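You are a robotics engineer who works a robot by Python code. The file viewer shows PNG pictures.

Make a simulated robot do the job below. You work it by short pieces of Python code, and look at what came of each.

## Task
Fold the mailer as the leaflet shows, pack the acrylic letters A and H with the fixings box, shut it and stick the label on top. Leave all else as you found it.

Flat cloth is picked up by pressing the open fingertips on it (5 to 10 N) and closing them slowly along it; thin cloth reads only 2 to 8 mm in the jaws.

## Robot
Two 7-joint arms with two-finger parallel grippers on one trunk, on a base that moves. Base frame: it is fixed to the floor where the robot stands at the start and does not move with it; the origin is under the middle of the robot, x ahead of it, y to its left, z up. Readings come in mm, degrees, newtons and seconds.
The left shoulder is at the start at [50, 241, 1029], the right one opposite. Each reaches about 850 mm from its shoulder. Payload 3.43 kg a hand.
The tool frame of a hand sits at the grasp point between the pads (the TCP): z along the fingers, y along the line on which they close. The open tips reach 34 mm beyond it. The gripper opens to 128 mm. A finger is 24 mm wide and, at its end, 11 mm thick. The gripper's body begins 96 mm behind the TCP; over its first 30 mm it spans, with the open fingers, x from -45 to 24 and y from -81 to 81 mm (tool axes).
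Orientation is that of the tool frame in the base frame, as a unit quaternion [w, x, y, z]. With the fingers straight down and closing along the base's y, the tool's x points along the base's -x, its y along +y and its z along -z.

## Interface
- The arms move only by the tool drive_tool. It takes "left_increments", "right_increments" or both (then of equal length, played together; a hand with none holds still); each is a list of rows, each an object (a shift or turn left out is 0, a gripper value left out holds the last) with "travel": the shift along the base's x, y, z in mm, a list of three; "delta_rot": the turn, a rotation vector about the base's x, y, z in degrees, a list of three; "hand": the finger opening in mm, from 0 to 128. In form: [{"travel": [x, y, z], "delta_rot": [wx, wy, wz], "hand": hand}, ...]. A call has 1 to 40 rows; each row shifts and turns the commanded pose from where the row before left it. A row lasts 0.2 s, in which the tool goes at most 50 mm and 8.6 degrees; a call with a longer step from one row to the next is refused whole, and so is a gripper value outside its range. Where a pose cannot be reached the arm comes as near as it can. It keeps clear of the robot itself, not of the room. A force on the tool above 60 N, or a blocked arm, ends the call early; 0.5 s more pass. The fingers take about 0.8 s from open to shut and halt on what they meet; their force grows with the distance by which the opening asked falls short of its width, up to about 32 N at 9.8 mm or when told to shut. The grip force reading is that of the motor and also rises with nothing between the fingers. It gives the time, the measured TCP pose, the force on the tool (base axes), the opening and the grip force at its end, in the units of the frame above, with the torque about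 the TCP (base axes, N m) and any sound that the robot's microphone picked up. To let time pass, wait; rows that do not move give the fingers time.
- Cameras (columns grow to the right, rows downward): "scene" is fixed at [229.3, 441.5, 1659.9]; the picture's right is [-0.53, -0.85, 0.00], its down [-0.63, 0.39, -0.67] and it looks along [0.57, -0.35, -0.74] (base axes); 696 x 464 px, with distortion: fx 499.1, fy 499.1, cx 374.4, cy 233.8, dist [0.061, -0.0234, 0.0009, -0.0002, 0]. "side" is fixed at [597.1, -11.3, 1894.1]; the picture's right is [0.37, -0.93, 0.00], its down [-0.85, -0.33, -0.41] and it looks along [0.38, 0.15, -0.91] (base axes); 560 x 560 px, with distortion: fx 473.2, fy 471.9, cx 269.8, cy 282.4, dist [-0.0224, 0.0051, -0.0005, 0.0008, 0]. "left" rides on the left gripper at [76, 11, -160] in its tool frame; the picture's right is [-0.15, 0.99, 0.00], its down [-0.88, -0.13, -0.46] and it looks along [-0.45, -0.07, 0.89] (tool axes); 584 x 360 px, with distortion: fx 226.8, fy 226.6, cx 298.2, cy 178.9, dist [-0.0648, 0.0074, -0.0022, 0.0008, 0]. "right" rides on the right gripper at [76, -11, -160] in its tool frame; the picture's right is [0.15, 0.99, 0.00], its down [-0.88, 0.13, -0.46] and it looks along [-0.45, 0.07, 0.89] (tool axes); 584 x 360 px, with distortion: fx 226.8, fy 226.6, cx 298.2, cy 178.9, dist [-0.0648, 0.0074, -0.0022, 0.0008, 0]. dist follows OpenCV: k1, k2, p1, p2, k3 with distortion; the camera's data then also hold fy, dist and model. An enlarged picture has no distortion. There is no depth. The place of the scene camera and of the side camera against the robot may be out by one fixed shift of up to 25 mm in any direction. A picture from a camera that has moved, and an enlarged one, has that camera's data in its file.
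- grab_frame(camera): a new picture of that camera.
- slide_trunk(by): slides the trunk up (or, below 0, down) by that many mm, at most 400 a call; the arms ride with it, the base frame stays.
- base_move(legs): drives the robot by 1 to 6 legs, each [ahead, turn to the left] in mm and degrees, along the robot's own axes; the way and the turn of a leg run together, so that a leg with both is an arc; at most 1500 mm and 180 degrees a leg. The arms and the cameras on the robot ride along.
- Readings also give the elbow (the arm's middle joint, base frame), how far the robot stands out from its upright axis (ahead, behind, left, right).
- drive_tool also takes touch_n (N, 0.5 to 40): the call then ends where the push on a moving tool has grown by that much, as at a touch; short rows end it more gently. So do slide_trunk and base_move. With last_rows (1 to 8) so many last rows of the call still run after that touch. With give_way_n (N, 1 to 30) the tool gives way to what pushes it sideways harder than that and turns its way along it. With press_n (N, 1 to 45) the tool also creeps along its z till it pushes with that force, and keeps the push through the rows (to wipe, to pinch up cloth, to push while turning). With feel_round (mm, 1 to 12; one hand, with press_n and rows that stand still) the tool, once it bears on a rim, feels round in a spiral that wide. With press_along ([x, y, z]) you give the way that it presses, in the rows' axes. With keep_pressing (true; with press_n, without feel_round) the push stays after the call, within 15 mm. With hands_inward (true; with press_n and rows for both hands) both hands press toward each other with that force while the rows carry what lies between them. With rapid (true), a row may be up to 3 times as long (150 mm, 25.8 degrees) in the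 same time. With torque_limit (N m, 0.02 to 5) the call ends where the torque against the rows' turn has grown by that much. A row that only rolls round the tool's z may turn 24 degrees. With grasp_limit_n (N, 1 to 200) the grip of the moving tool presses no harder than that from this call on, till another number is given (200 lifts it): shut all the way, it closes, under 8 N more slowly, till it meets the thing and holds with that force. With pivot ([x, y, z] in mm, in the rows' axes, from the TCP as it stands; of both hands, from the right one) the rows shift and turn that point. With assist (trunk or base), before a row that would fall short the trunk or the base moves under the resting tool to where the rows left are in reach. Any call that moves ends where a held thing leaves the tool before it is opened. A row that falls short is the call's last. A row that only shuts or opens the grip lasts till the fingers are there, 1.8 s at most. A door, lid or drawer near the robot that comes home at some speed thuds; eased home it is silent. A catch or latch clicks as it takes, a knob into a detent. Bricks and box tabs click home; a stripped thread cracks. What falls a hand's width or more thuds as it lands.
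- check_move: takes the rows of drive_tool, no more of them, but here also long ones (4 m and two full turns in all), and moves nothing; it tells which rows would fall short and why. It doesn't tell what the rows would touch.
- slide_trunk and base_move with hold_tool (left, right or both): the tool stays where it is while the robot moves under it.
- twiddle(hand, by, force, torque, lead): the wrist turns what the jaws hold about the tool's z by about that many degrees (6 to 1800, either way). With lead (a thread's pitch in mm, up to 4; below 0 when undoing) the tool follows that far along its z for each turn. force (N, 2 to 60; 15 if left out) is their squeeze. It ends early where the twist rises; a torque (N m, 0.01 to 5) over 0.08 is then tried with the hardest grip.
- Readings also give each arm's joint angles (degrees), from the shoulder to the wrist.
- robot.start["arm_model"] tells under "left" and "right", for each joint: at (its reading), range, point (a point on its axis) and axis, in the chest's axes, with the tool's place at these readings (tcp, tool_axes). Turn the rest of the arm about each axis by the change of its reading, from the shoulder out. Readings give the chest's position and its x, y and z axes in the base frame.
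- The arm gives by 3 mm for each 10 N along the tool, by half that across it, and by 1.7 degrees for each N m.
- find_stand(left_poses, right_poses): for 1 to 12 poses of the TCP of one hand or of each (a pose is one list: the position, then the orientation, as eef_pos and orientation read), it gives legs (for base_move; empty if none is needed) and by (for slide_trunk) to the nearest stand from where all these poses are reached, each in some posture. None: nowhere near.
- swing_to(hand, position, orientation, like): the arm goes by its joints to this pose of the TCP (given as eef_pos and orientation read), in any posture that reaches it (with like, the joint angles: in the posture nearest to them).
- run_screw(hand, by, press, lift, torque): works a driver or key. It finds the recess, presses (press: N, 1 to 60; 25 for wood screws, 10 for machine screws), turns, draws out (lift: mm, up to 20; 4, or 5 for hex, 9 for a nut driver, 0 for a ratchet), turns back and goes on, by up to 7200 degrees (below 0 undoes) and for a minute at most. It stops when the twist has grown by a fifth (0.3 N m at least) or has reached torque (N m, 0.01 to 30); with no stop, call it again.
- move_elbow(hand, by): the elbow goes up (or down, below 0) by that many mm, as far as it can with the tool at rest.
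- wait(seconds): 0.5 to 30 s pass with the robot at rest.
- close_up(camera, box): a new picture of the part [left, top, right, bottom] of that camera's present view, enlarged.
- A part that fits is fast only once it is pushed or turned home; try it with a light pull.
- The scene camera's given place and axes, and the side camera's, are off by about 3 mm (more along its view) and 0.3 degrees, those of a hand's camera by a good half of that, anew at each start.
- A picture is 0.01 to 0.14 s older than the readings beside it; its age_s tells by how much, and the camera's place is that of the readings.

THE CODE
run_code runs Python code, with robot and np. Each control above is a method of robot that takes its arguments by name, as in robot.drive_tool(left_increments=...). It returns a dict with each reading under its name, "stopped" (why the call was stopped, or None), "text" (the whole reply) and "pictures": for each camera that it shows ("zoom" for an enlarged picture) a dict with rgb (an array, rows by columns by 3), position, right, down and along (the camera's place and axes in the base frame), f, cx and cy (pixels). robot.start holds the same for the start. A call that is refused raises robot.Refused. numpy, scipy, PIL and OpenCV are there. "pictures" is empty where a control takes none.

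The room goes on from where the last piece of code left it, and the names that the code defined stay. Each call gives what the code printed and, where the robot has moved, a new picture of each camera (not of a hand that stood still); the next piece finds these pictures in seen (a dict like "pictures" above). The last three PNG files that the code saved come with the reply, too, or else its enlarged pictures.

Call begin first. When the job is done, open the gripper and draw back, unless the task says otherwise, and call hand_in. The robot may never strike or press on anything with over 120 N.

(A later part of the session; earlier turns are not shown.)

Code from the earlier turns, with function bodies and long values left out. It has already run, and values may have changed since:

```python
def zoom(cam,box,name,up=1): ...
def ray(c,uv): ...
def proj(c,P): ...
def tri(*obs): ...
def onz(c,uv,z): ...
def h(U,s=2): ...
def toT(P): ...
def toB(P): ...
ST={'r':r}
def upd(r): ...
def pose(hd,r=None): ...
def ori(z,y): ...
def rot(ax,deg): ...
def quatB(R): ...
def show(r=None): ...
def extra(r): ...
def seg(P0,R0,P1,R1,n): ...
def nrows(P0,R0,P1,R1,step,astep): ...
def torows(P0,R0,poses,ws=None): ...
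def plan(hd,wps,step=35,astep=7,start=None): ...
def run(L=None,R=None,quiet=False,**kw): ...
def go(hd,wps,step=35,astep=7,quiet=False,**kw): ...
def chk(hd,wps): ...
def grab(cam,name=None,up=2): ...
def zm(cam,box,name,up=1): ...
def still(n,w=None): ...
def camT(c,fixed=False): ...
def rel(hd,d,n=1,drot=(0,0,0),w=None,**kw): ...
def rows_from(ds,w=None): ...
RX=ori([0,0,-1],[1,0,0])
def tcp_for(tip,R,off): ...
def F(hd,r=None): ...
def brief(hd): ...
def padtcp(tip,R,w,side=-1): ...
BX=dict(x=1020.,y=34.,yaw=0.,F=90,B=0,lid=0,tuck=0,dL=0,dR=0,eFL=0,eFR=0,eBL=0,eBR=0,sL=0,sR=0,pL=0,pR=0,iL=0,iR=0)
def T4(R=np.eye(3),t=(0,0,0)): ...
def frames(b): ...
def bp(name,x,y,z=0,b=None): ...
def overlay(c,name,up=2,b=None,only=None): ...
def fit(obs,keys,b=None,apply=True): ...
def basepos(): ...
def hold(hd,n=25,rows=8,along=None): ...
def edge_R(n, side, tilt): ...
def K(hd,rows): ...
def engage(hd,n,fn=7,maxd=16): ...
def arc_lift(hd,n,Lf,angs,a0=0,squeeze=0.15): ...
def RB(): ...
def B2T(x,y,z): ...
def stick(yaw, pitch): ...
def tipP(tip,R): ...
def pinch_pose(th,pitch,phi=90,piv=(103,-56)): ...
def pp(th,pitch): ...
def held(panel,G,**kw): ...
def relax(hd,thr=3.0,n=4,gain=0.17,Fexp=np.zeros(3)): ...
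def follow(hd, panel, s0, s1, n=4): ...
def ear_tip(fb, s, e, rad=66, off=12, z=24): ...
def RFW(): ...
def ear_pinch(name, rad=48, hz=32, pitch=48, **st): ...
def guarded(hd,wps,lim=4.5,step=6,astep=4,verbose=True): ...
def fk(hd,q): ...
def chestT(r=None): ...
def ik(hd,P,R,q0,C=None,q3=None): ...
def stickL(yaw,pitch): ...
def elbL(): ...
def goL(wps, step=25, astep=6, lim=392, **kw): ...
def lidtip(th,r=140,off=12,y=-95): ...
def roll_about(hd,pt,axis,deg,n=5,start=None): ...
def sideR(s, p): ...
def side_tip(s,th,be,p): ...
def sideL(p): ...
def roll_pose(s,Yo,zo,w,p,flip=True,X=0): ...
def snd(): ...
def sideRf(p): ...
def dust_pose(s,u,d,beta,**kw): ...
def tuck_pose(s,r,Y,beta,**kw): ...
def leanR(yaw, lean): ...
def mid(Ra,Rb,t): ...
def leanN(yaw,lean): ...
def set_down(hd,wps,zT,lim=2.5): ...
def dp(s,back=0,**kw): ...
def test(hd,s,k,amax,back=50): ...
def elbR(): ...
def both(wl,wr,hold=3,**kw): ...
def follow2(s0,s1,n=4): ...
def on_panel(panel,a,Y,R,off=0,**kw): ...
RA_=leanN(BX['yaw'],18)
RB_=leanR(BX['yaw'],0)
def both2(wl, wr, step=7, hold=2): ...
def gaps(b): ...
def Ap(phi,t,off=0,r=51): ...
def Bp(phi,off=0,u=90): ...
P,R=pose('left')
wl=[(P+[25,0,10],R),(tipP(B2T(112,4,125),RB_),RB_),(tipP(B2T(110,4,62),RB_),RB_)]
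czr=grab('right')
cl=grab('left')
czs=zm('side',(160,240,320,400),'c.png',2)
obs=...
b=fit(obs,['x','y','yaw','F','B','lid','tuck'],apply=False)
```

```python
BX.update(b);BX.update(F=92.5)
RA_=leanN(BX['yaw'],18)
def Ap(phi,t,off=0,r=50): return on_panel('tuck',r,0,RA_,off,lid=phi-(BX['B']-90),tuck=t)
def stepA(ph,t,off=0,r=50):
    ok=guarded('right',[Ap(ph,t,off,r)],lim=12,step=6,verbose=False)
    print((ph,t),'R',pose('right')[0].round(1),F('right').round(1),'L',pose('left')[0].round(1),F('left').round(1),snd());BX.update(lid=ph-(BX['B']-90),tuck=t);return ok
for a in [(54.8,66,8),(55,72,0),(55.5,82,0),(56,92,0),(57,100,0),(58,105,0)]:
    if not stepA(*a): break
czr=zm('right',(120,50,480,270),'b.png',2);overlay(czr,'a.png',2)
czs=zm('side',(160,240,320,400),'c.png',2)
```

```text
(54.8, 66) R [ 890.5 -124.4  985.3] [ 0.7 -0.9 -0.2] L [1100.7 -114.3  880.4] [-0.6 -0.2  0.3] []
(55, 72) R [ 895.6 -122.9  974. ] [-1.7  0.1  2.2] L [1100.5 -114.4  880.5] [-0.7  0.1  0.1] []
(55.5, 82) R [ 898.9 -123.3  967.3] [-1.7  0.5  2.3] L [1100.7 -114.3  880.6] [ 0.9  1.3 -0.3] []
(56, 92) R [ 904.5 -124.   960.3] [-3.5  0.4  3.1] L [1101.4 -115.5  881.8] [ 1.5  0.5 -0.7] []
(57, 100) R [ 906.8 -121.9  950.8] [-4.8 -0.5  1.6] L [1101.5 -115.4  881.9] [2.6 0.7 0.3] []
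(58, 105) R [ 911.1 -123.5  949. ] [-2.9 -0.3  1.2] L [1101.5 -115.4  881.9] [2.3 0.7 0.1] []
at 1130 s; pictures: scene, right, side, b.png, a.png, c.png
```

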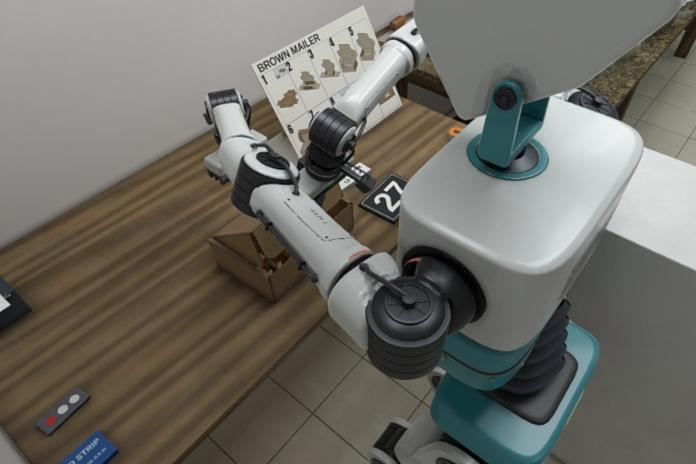

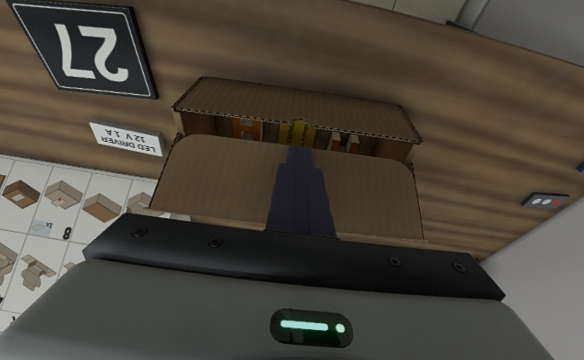

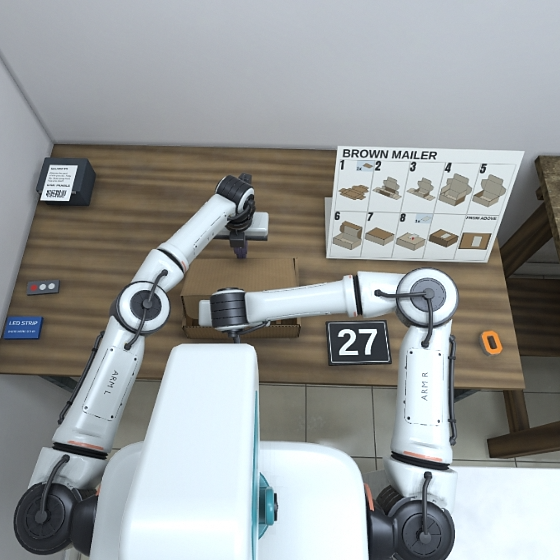

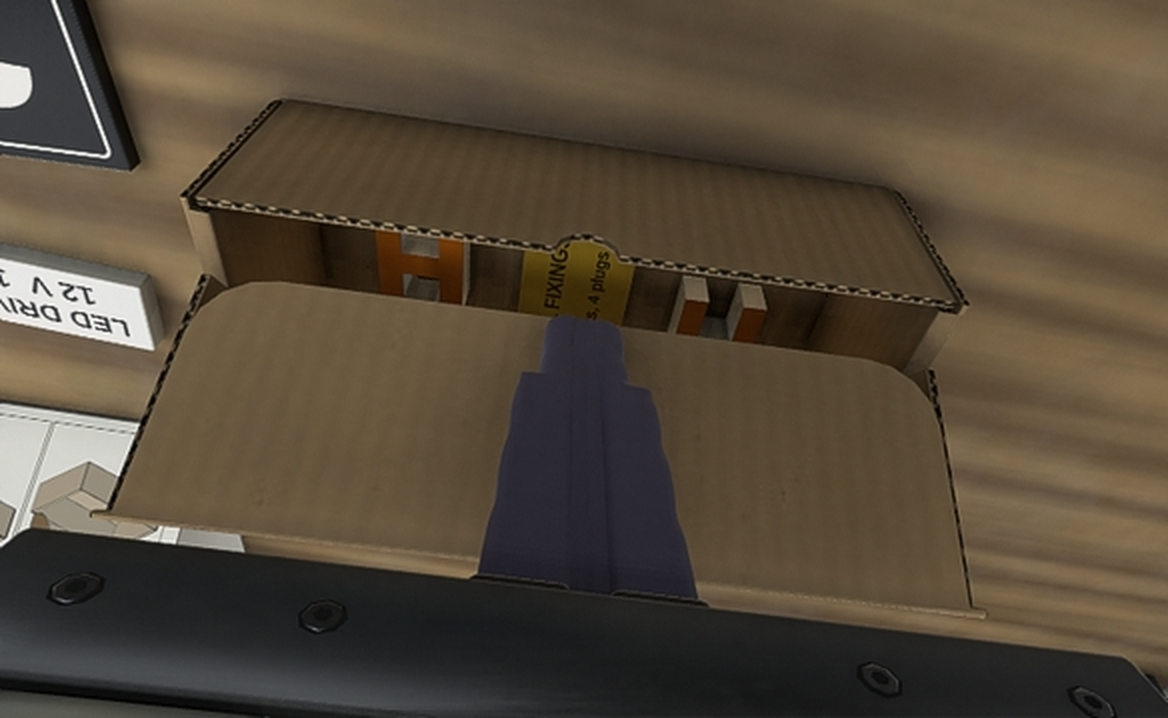

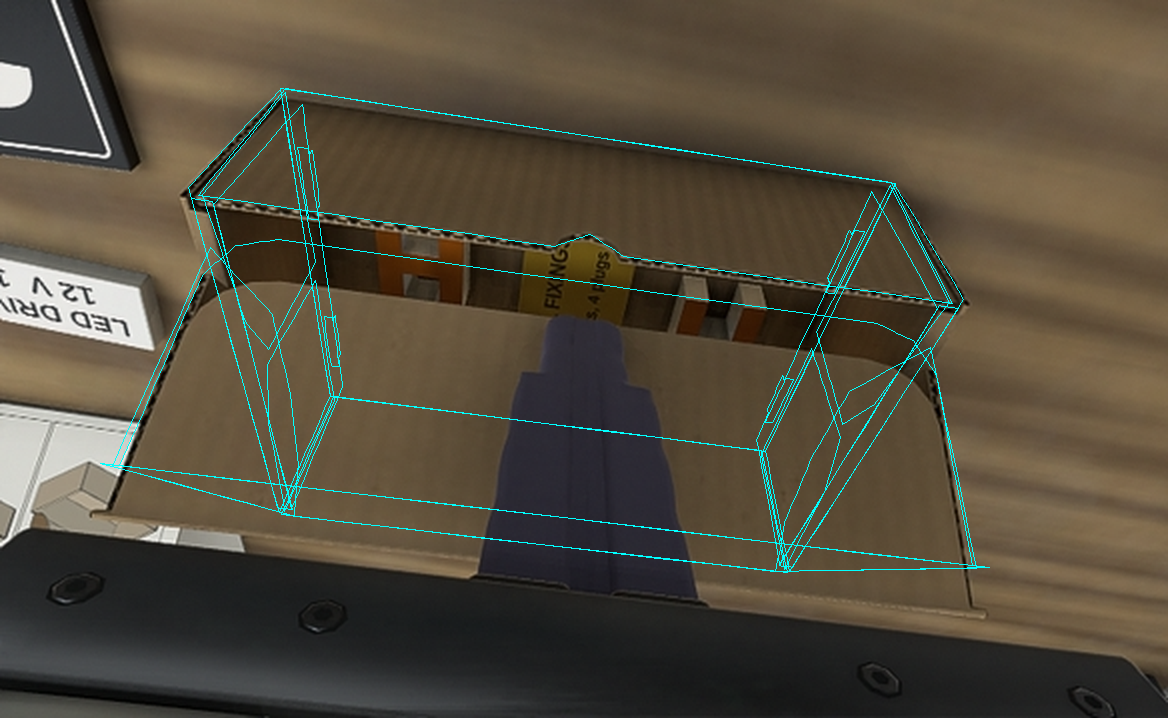

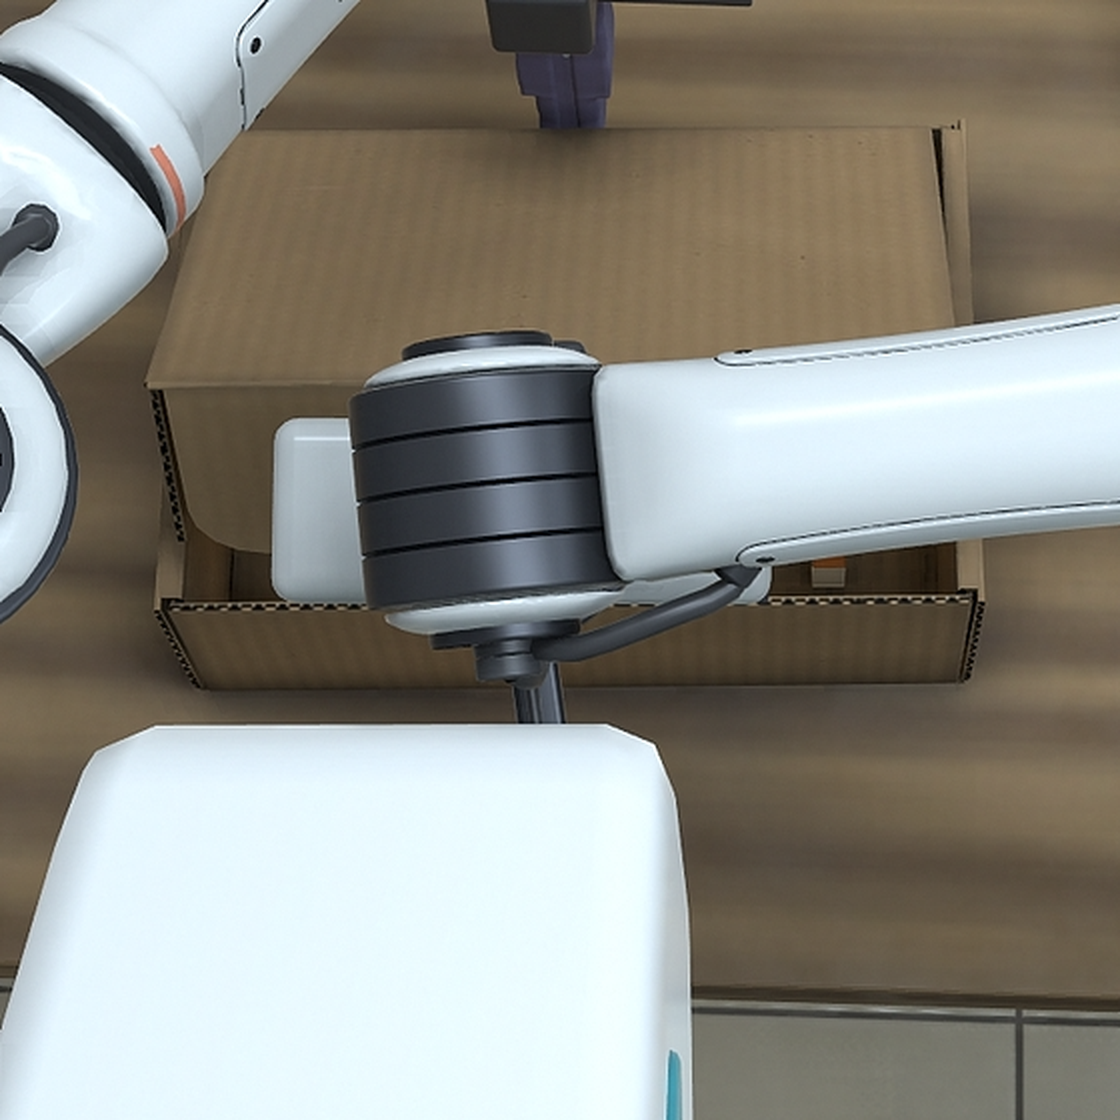

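```python
for a in [(55,92,0,56),(55,76,2,56),(55,70,18,50)]: stepA(*a)
BX.update(x=1002.5,B=90.5,F=92,lid=54.3,tuck=70)
def Vp(phi,t,up=0,r=50,a=45,Y=-8,extra=0):
    f=frames(dict(BX,lid=phi-(BX['B']-90),tuck=t))
    p1=(f['tuck']@[r,Y,-1.15,1])[:3];p2=(f['lid']@[169.5-a,Y,-1.15,1])[:3]
    y=p2-p1;w=np.linalg.norm(y);y/=w;x=RB()[:,1];z=np.cross(x,y)
    R=np.stack([x,y,z],1)
    return (tipP((p1+p2)/2-z*up,R),R,float(w+extra))
for a in [(55,70),(55,105),(68,105)]:
    P,R,w=Vp(*a);print(a,P.round(),R[:,2].round(2),round(w,1))
P,R=pose('right');P0,R0,w0=Vp(54.8,70,40)
R8=rot('y',-8)@R0
wps=[(P+[0,0,25],R),(np.array([915,-128,1025]),R8,w0+4)]
chk('right',wps+[Vp(55,70),Vp(55,105),Vp(68,105)])
go('right',wps,step=15,astep=6,quiet=True);show()
czr=grab('right');overlay(czr,'a.png',2)
```

```text
(55, 92) R [ 904.8 -124.9  957.4] [-2.2  0.1  1.7] L [1101.5 -115.4  881.9] [ 2.8 -0.1  0.4] []
(55, 76) R [ 890.5 -122.3  972.1] [-0.7  0.   0.4] L [1101.1 -115.6  881.5] [0.8 0.5 0.2] []
(55, 70) R [ 885.5 -123.2  988.1] [ 0.2 -0.7  0. ] L [1101.2 -115.5  881.5] [-0.  -1.3 -0.1] []
(55, 70) [ 948. -130.  976.] [ 0.  0. -1.] 79.2
(55, 105) [ 949. -130.  964.] [ 0.4  0.  -0.9] 59.8
(68, 105) [ 932. -131.  930.] [ 0.6  0.  -0.8] 59.8
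right hand would fall short: row 7, 8, 9, 10, 11, 12 (row 7: the arm would meet the other arm; short by 2.0 mm and 4.0 degrees; another posture of the arm reaches the last pose; with assist the robot looks for a place from which the rows are in reach)
t 1136.7 stopped: None
  left P [1101.3 -115.5  881.3] z [-0. -0. -1.] y [-0.01 -1.    0.  ] F [-0.2 -1.   0.1] w 0.0 gf 25.0 elb [ 839.   21. 1166.] q [  91  -10 -118   24  -63   80   30]
  right P [ 906.2 -129.2 1022.1] z [ 0.21 -0.03 -0.98] y [0.87 0.46 0.17] F [-0.1 -0.4 -0.2] w 83.7 gf 0.2 elb [ 827. -420. 1274.] q [110   9 -96  99 -83  86 -28]
  >> right hand out of reach, approached as far as the arm can: row 14 (row 14: the arm would meet the other arm; short by 1.0 mm and 3.0 degrees)
  >> right joints allow a turn about the tool's z of: [0.0, -140.0]
at 1137 s; pictures: scene, right, side, a.png
```

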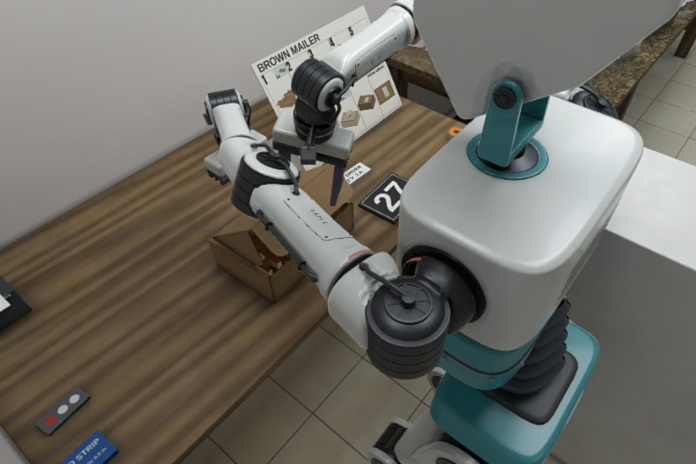

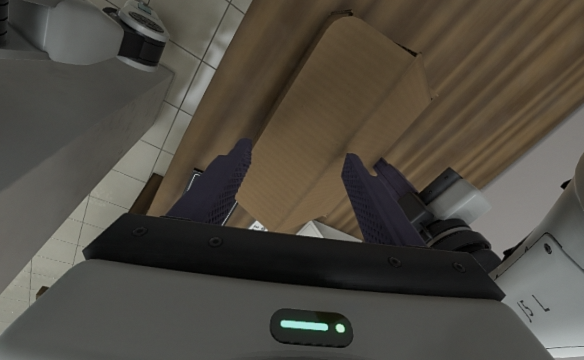

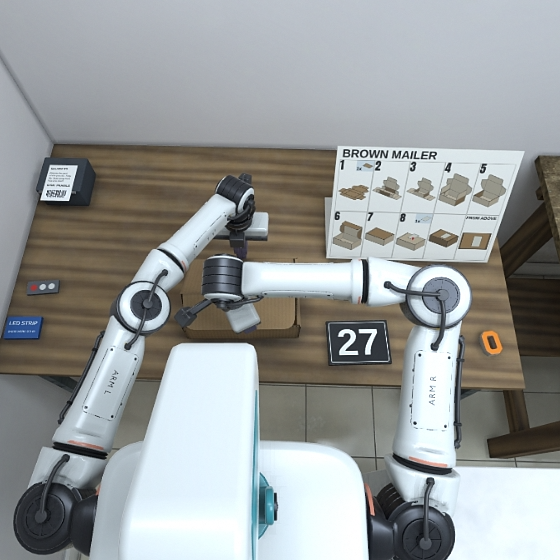

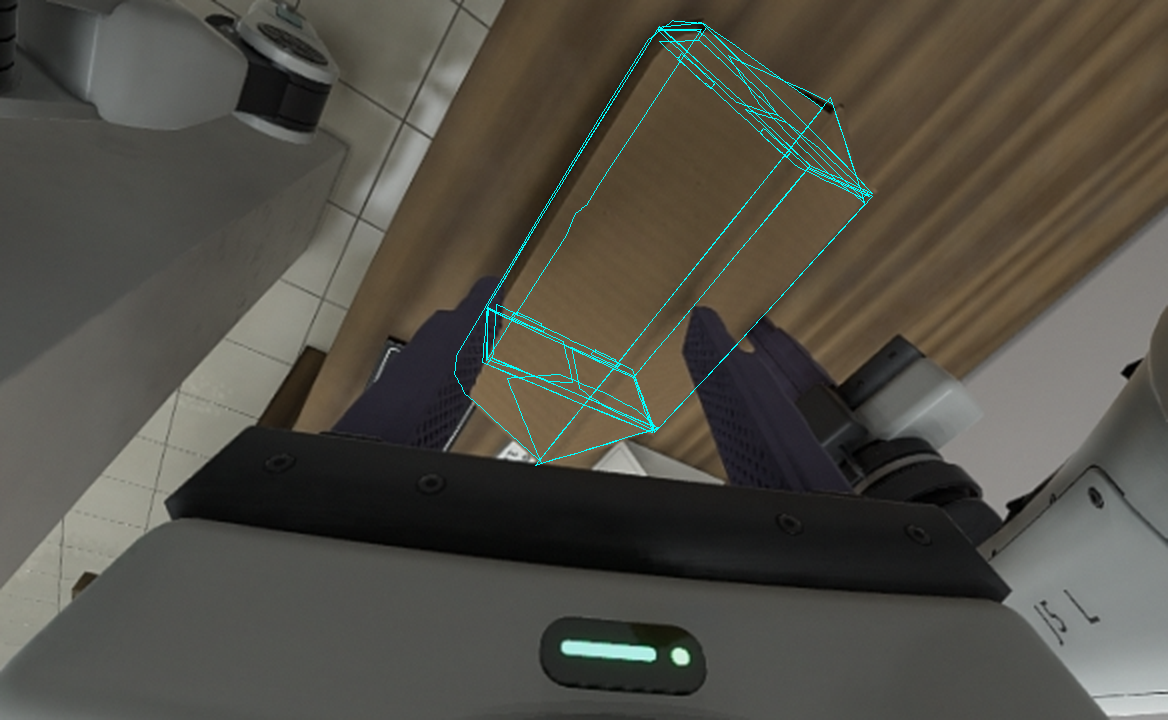

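```python
r=upd(robot.base_move(legs=[[65,0]],hold_tool='both'));print(r['stopped']);basepos();show()
BX.update(lid=53.2,tuck=72)
def Vq(*a,**k): return Vp(*a,Y=-20,**k)
P0,R0,w0=Vq(53.7,72,35)
wps=[(P0+[-8,0,0],rot('y',-4)@R0,w0+4)]
chk('right',wps+[Vq(54,72),Vq(55,105),Vq(68,105)])
```

```text
None
robot [ 545.5 -150.2] 0.6 chest z 1171.3
t 1138.9 stopped: None
  left P [1098.9 -114.9  881.4] z [-0. -0. -1.] y [-0.01 -1.    0.  ] F [-0.7 -1.  -0.5] w 0.0 gf 25.0 elb [ 904.   92. 1215.] q [ 100    3 -121   61  -65   69   50]
  right P [ 906.3 -128.5 1022.4] z [ 0.21 -0.02 -0.98] y [0.87 0.46 0.17] F [0.8 0.1 0. ] w 83.7 gf 0.1 elb [ 889. -420. 1282.] q [112   9 -94 111 -81  86 -16]
every row is in reach
at 1139 s; pictures: scene, side
```

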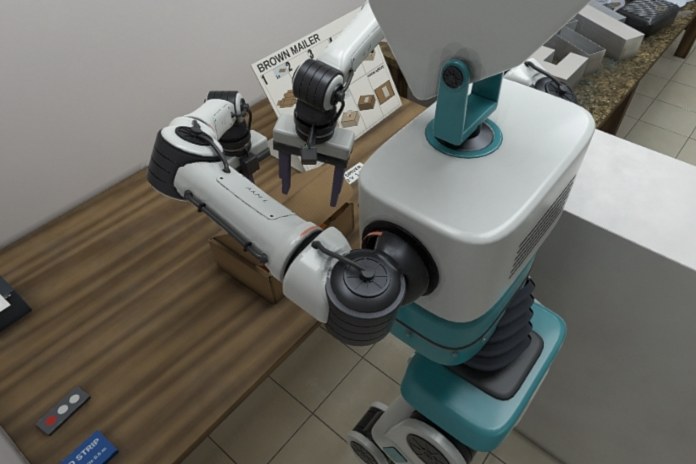

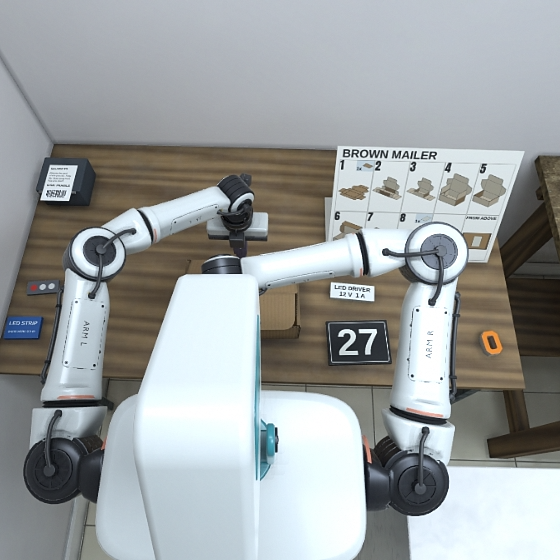

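```python
BX['x']=1001
def Vq(*a,**k): return Vp(*a,Y=-12,**k)
P0,R0,w0=Vq(53.7,72,35)
wps=[(P0+[-8,0,0],rot('y',-4)@R0,w0+4),Vq(53.7,72,12,extra=3)]
chk('right',wps+[Vq(54,72),Vq(55,105),Vq(68,105)])
ok=guarded('right',wps,lim=4,step=10,astep=6);show()
czr=grab('right');overlay(czr,'a.png',2)
cl=grab('left');overlay(cl,'b.png',2)
```

```text
every row is in reach
0 right [ 939.9 -134.3 1013.7] F [-1.1 -0.1 -0.2] T [-0.04, -0.01, 0.0] w 82.4 
1 right [ 948.9 -133.5  990.2] F [0.  0.1 0.1] T [0.01, 0.01, -0.04] w 81.8 
t 1141.7 stopped: None
  left P [1098.9 -115.   881.6] z [-0. -0. -1.] y [-0.01 -1.    0.  ] F [ 0.7 -0.1 -0.2] w 0.0 gf 25.8 elb [ 904.   92. 1215.] q [ 100    3 -121   61  -65   69   50]
  right P [ 948.9 -133.5  990.2] z [ 0.04  0.01 -1.  ] y [1.   0.03 0.04] F [0.  0.1 0.1] w 81.8 gf 0.0 elb [ 900. -433. 1249.] q [105  12 -96  99 -78  84  -6]
  >> right joints allow a turn about the tool's z of: [220.0, -160.0]
at 1142 s; pictures: scene, right, side, a.png, b.png
```

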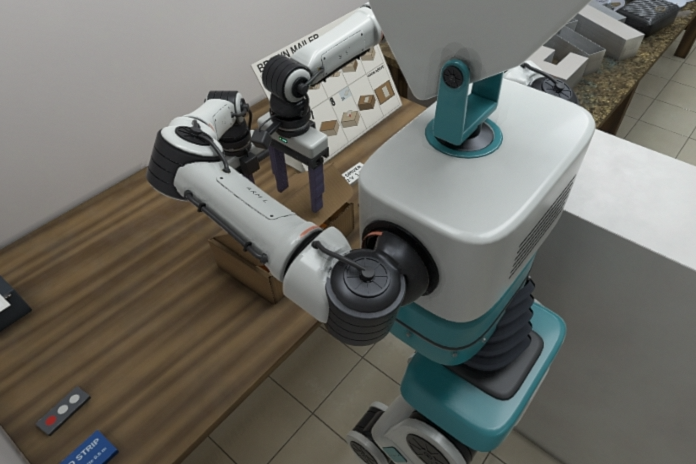

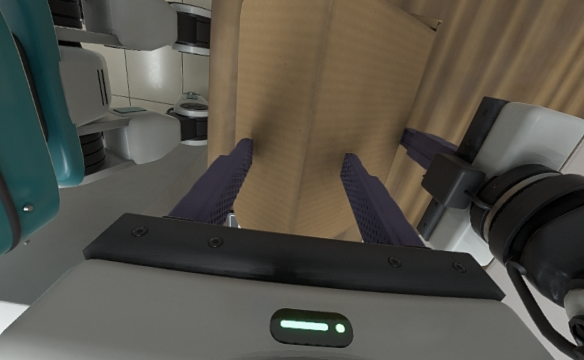

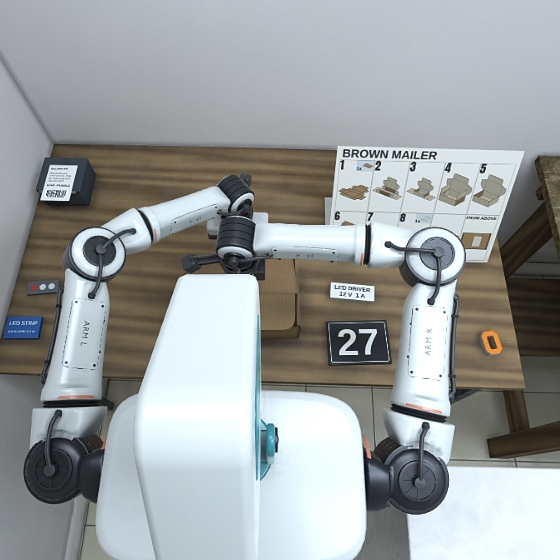

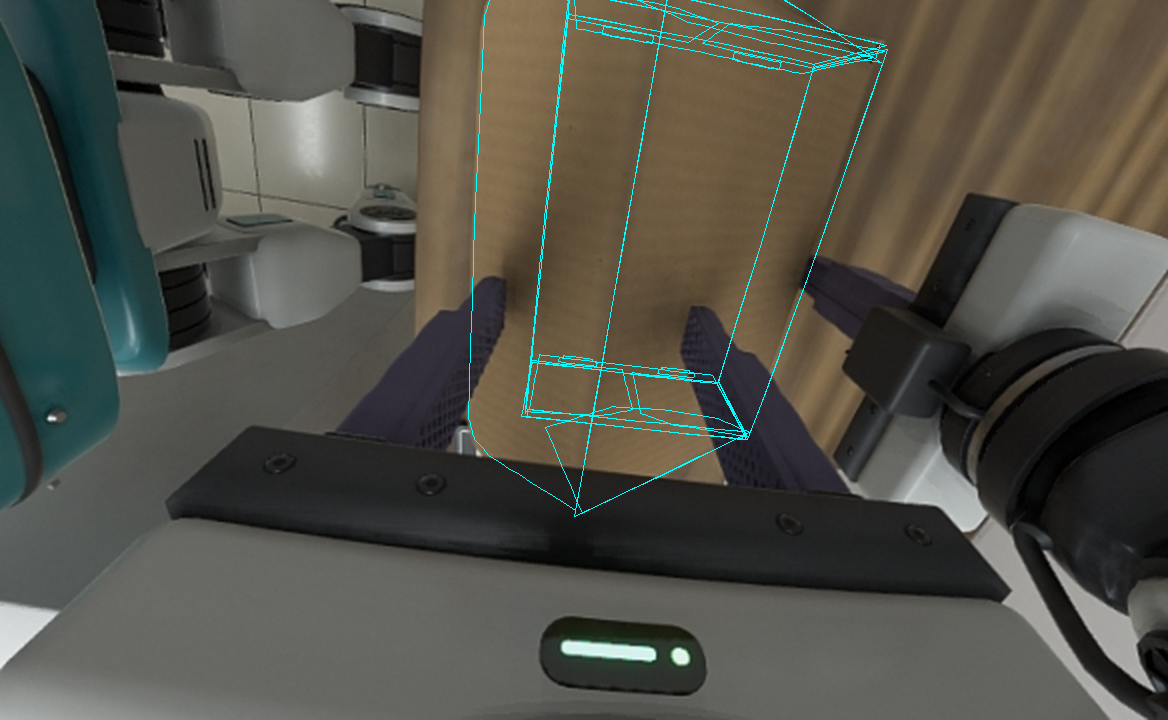

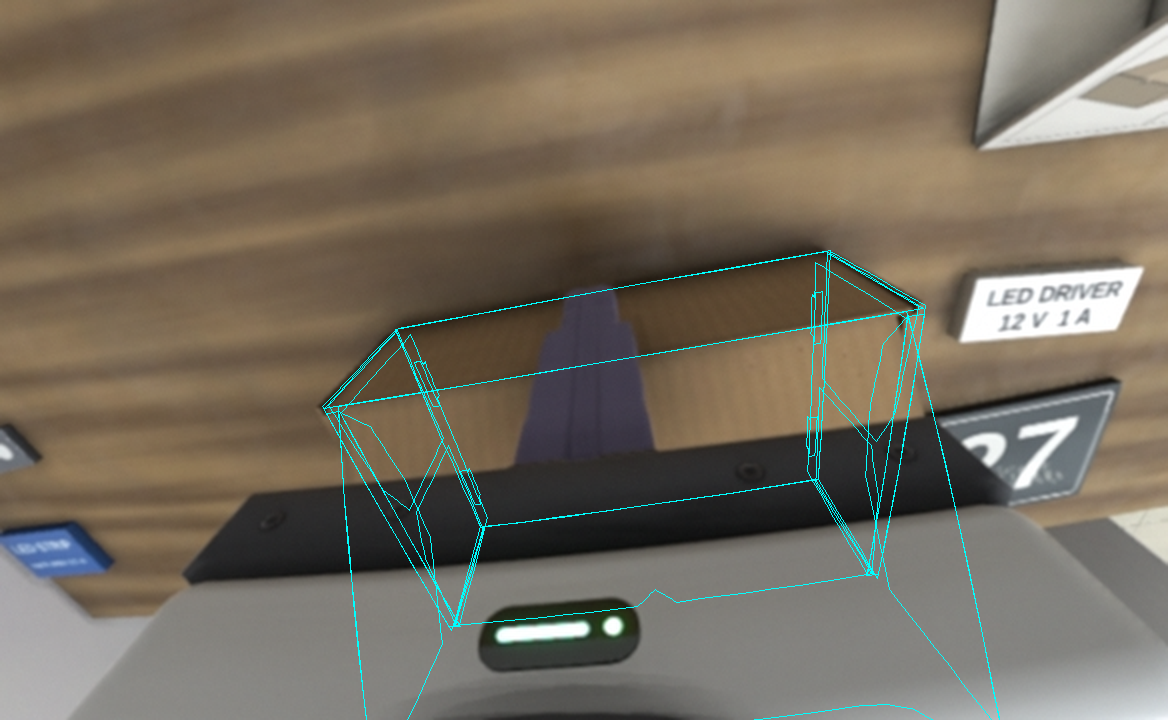

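```python
def stepV(ph,t,**k):
    wp=Vq(ph,t,**k);ok=guarded('right',[wp],lim=14,step=5,astep=2.5,verbose=False)
    r=ST['r'];print((ph,t),'R',pose('right')[0].round(1),(pose('right')[0]-wp[0]).round(1),F('right').round(1),'w',r['right_gripper_width'],round(wp[2],1),r['right_finger_force'],'L',F('left').round(1),snd());BX.update(lid=ph-(BX['B']-90),tuck=t);return ok
for a in [(54,73),(54.5,83),(55,93),(56.5,100),(59,104.5)]:
    if not stepV(*a): break
czr=zm('right',(150,0,470,240),'b.png',2);overlay(czr,'a.png',2)
czs=zm('side',(230,250,330,370),'c.png',2)
```

```text
(54, 73) R [ 946.6 -134.2  978.5] [-2.  -0.1  1.3] [-0.1 -0.4  1.9] w 77.8 77.8 0.6 L [-0.4  1.1  0.7] []
(54.5, 83) R [ 949.  -134.1  970.4] [ 1.6  0.  -2. ] [-1.9  0.   0.8] w 72.9 72.8 0.8 L [-0.3  0.  -0.1] []
(55, 93) R [ 946.6 -133.   967.4] [-0.1  1.1 -0.4] [-2.9 -0.2  1.1] w 67.3 67.2 1.4 L [1.1 0.8 0.5] []
(56.5, 100) R [ 943.5 -135.3  961.9] [-1.2 -1.1  0. ] [-1.7 -0.5  1.1] w 63.1 62.9 0.6 L [ 0.4 -0.4  0.5] []
(59, 104.5) R [ 942.  -134.4  956.7] [ 0.6 -0.1  2.5] [-2.2  0.8  0. ] w 58.5 60.1 1.3 L [ 2.1  0.1 -0.6] []
at 1149 s; pictures: scene, right, side, b.png, a.png, c.png
```

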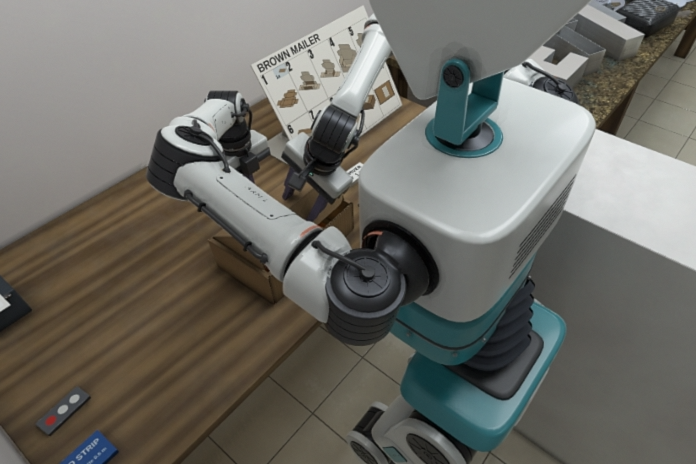

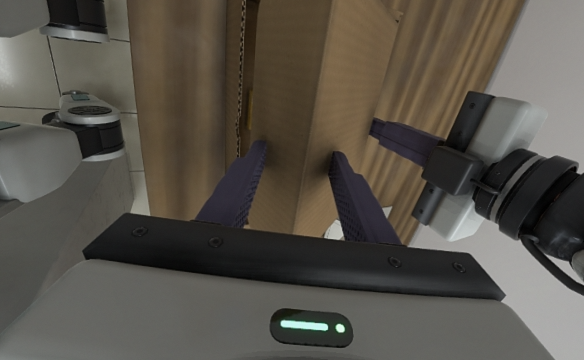

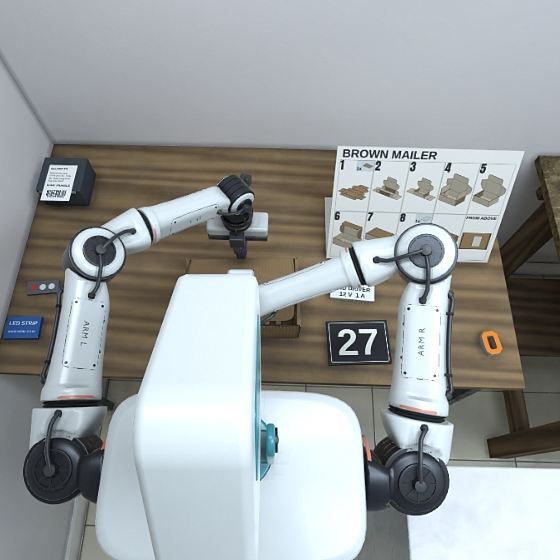

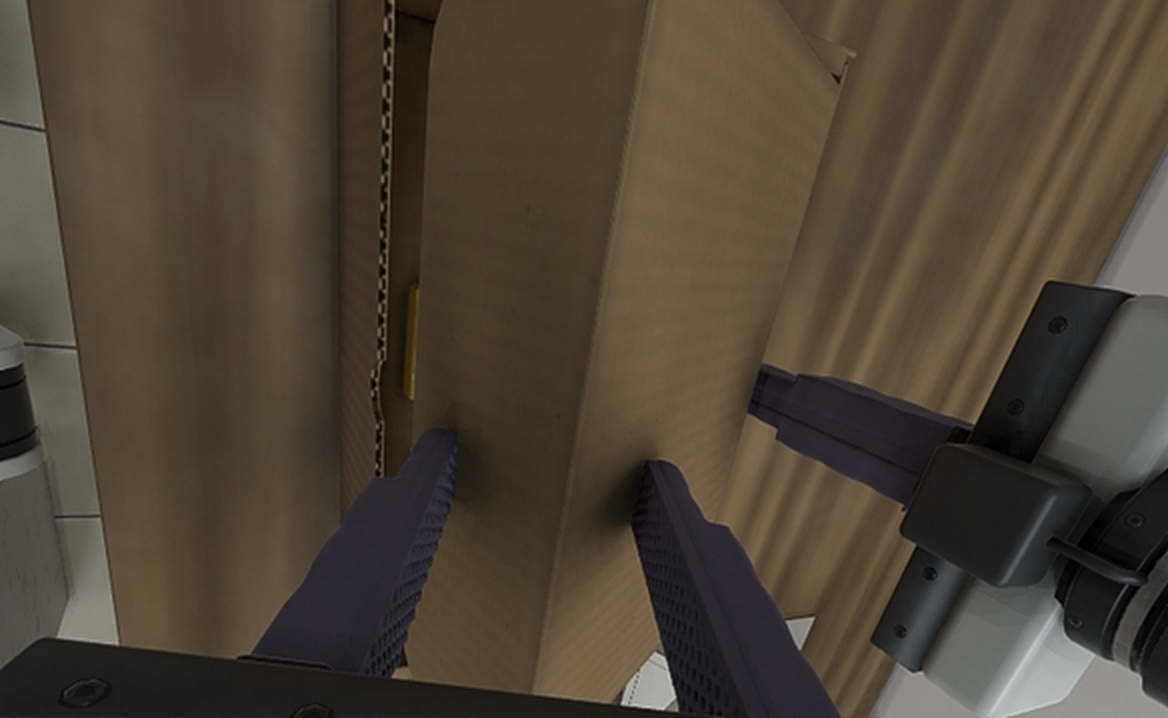

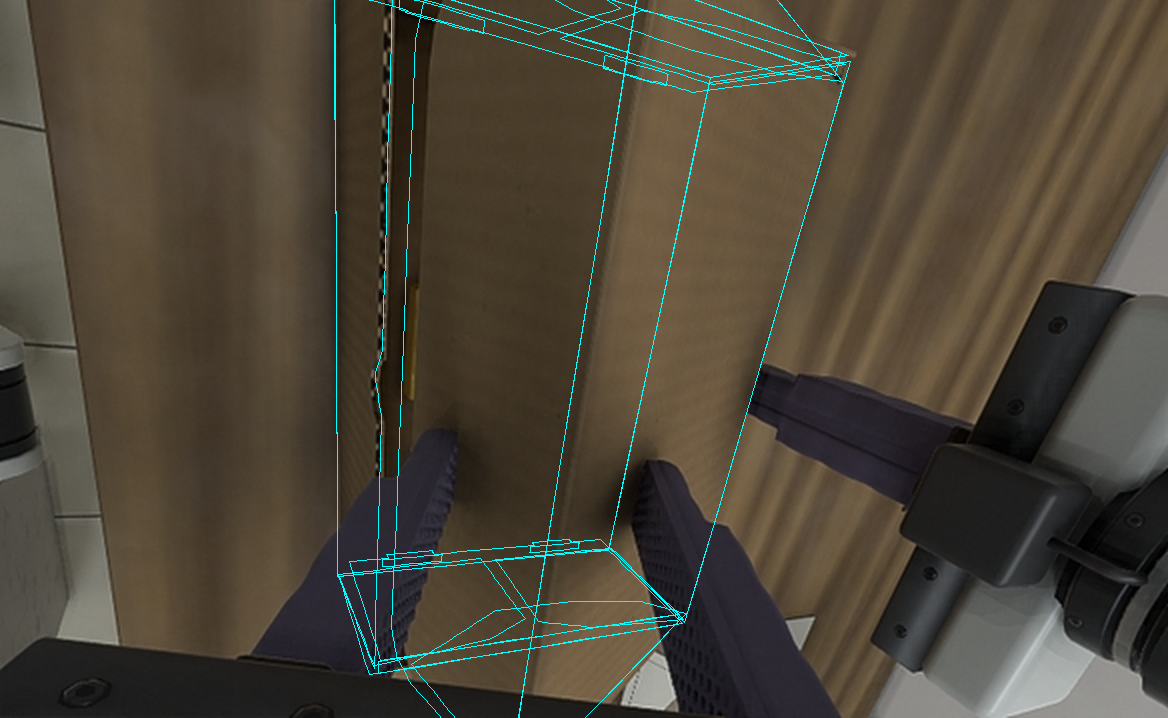

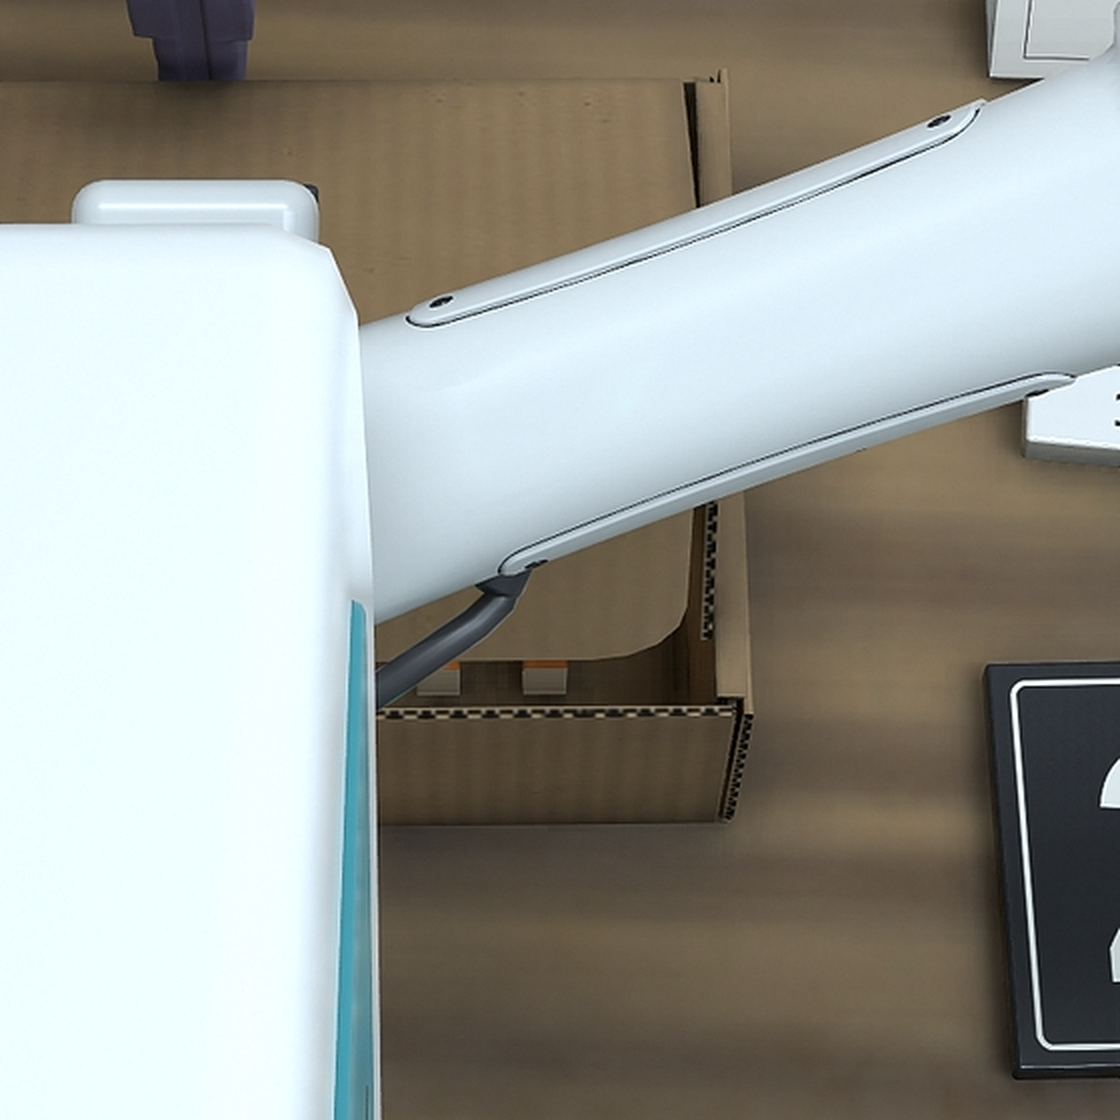

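```python
def stepV2(ph,t,**k):
    wp=Vq(ph,t,**k)[:2];ok=guarded('right',[wp],lim=12,step=4,astep=2,verbose=False)
    r=ST['r'];print((ph,t),'R',pose('right')[0].round(1),(pose('right')[0]-wp[0]).round(1),F('right').round(1),'w',r['right_gripper_width'],'L',F('left').round(1),snd());BX.update(lid=ph-(BX['B']-90),tuck=t);return ok
for a in [(62,104.5),(65,104.5)]:
    if not stepV2(*a): break
czr=zm('right',(150,0,470,240),'a.png',1)
if np.linalg.norm(F('right'))<8:
    stepV2(68,104.5)
czr=zm('right',(150,0,470,240),'b.png',2)
czs=zm('side',(230,250,330,370),'c.png',1)
```

```text
(62, 104.5) R [ 939.1 -134.4  945.7] [ 1.9  0.1 -0.7] [-0.3  0.3  2.4] w 59.1 L [ 0.2  0.5 -0.3] []
(65, 104.5) R [ 933.  -133.7  937.1] [-0.5  0.8 -1.2] [-1.5 -0.9  1.3] w 58.7 L [ 1.6 -0.6 -0.7] []
(68, 104.5) R [ 928.6 -134.6  929.9] [-1.6  0.  -0.2] [-1.1  0.2  0.9] w 60.3 L [ 1.   0.5 -1. ] []
at 1154 s; pictures: scene, right, side, a.png, b.png, c.png
```

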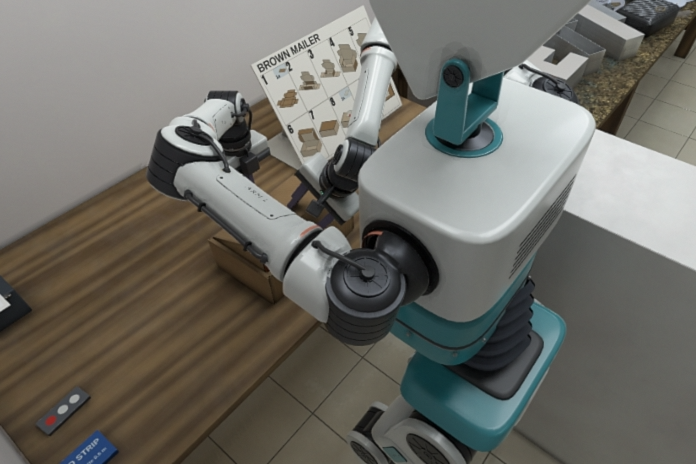

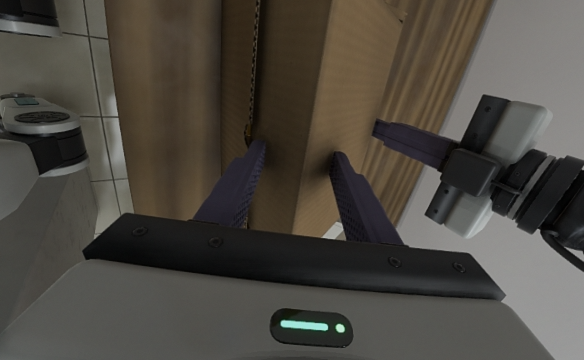

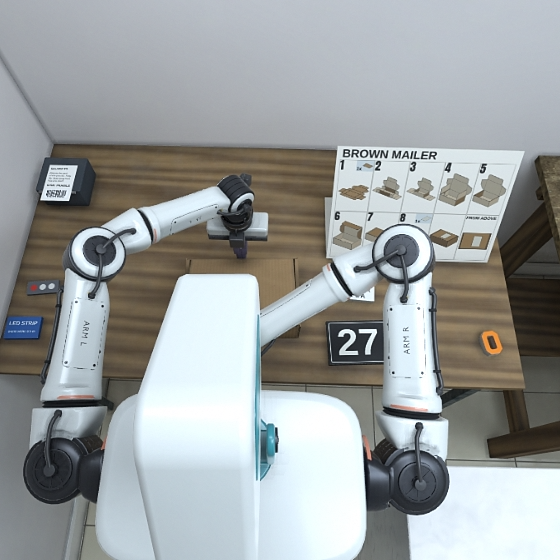

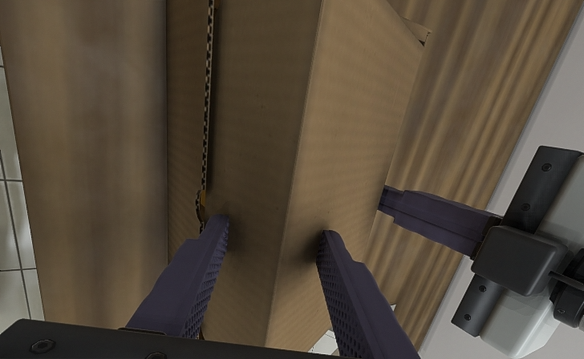

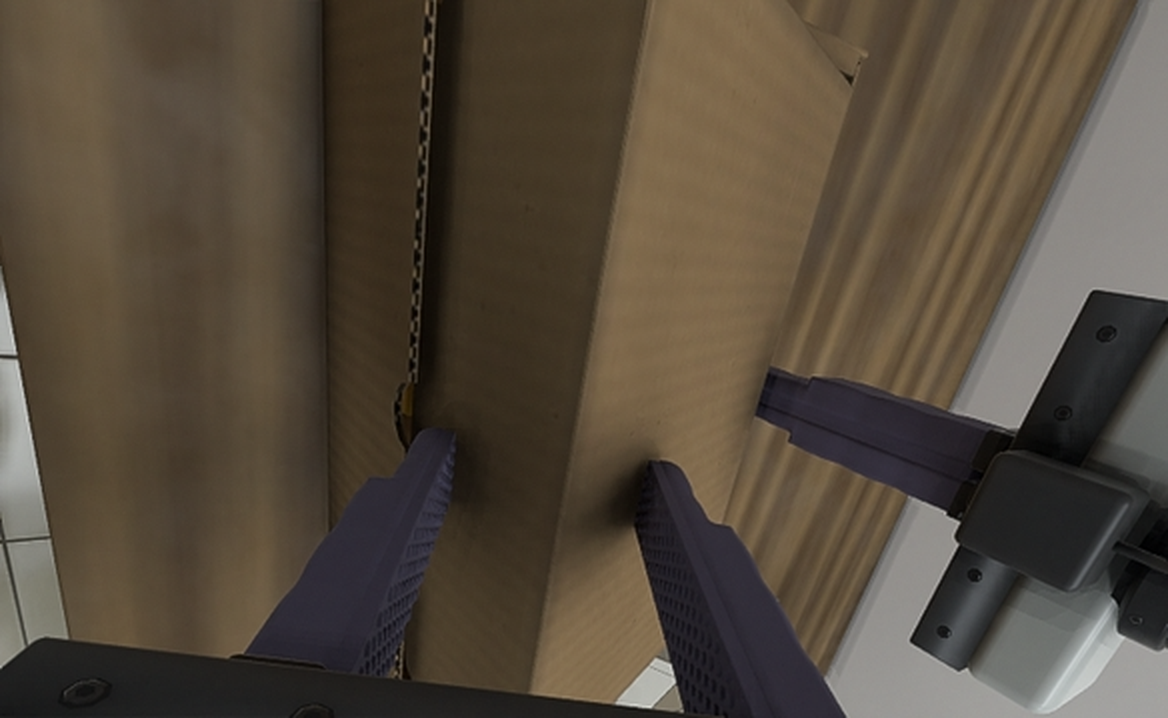

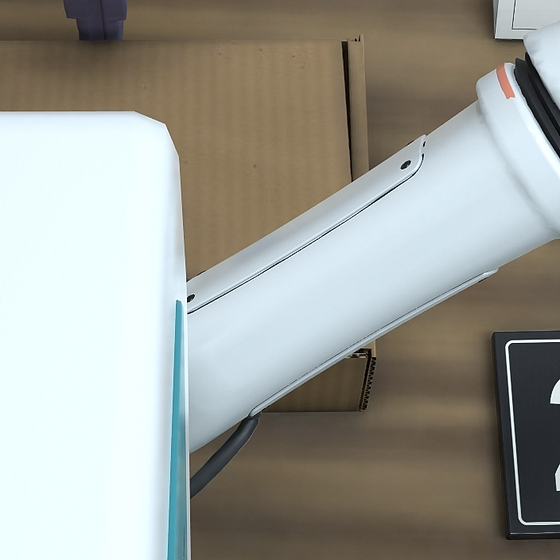

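```python
stepV2(70.5,103.5)
def far_pose(phi,lean,w,off=0,a=45,Y=-12):
    f=frames(dict(BX,lid=phi-(BX['B']-90)));p2=(f['lid']@[169.5-a,Y,-1.15-off,1])[:3]
    R=RB()@rot('y',-lean)@RX
    return (tipP(p2-R[:,1]*w/2,R),R,w)
ok=guarded('right',[far_pose(70.5,24,60)[:2],far_pose(70.5,12,60)[:2]],lim=10,step=4,astep=3)
czr=zm('right',(150,0,470,240),'a.png',1)
if ok:
    ok=guarded('right',[far_pose(71,10,84),far_pose(75,10,84)[:2],far_pose(79,10,84)[:2],far_pose(83,10,84)[:2],far_pose(86,10,84)[:2]],lim=14,step=4,astep=3)
print(snd());brief('left')
czr=grab('right','b.png')
czs=zm('side',(230,250,330,370),'c.png',1)
```

```text
(70.5, 103.5) R [ 929.  -135.4  923.8] [ 1.4 -0.7  0.5] [-2.2 -0.2  2.2] w 60.3 L [1.2 0.  0.4] []
0 right [ 933.3 -134.   932.6] F [ 0.1 -0.7  1.5] T [-0.01, -0.05, 0.0] w 59.7 
1 right [ 934.  -135.   940.5] F [0.2 0.5 1.3] T [0.0, -0.05, 0.02] w 59.7 
0 right [ 923.2 -134.3  939.6] F [ 0.  -0.5  0.2] T [0.01, -0.03, -0.03] w 83.7 
1 right [ 922.1 -134.   929.4] F [ 0.5 -1.   2.9] T [0.03, -0.12, -0.05] w 83.8 
2 right [ 920.2 -134.9  922.5] F [0.5 1.7 2.6] T [-0.01, -0.06, 0.05] w 83.8 
3 right [ 918.7 -135.4  911.8] F [1.1 0.4 2.8] T [-0.02, -0.15, 0.0] w 84.1 
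4 right [ 918.6 -135.4  908.4] F [-0.4 -0.1  1.8] T [0.01, -0.09, 0.02] w 84.2 
[]
left [1098.8 -115.1  881.7] F [-0.1  0.3  0.1] T [0.0, -0.02, 0.0] w 0.0
at 1163 s; pictures: scene, right, side, a.png, b.png, c.png
```

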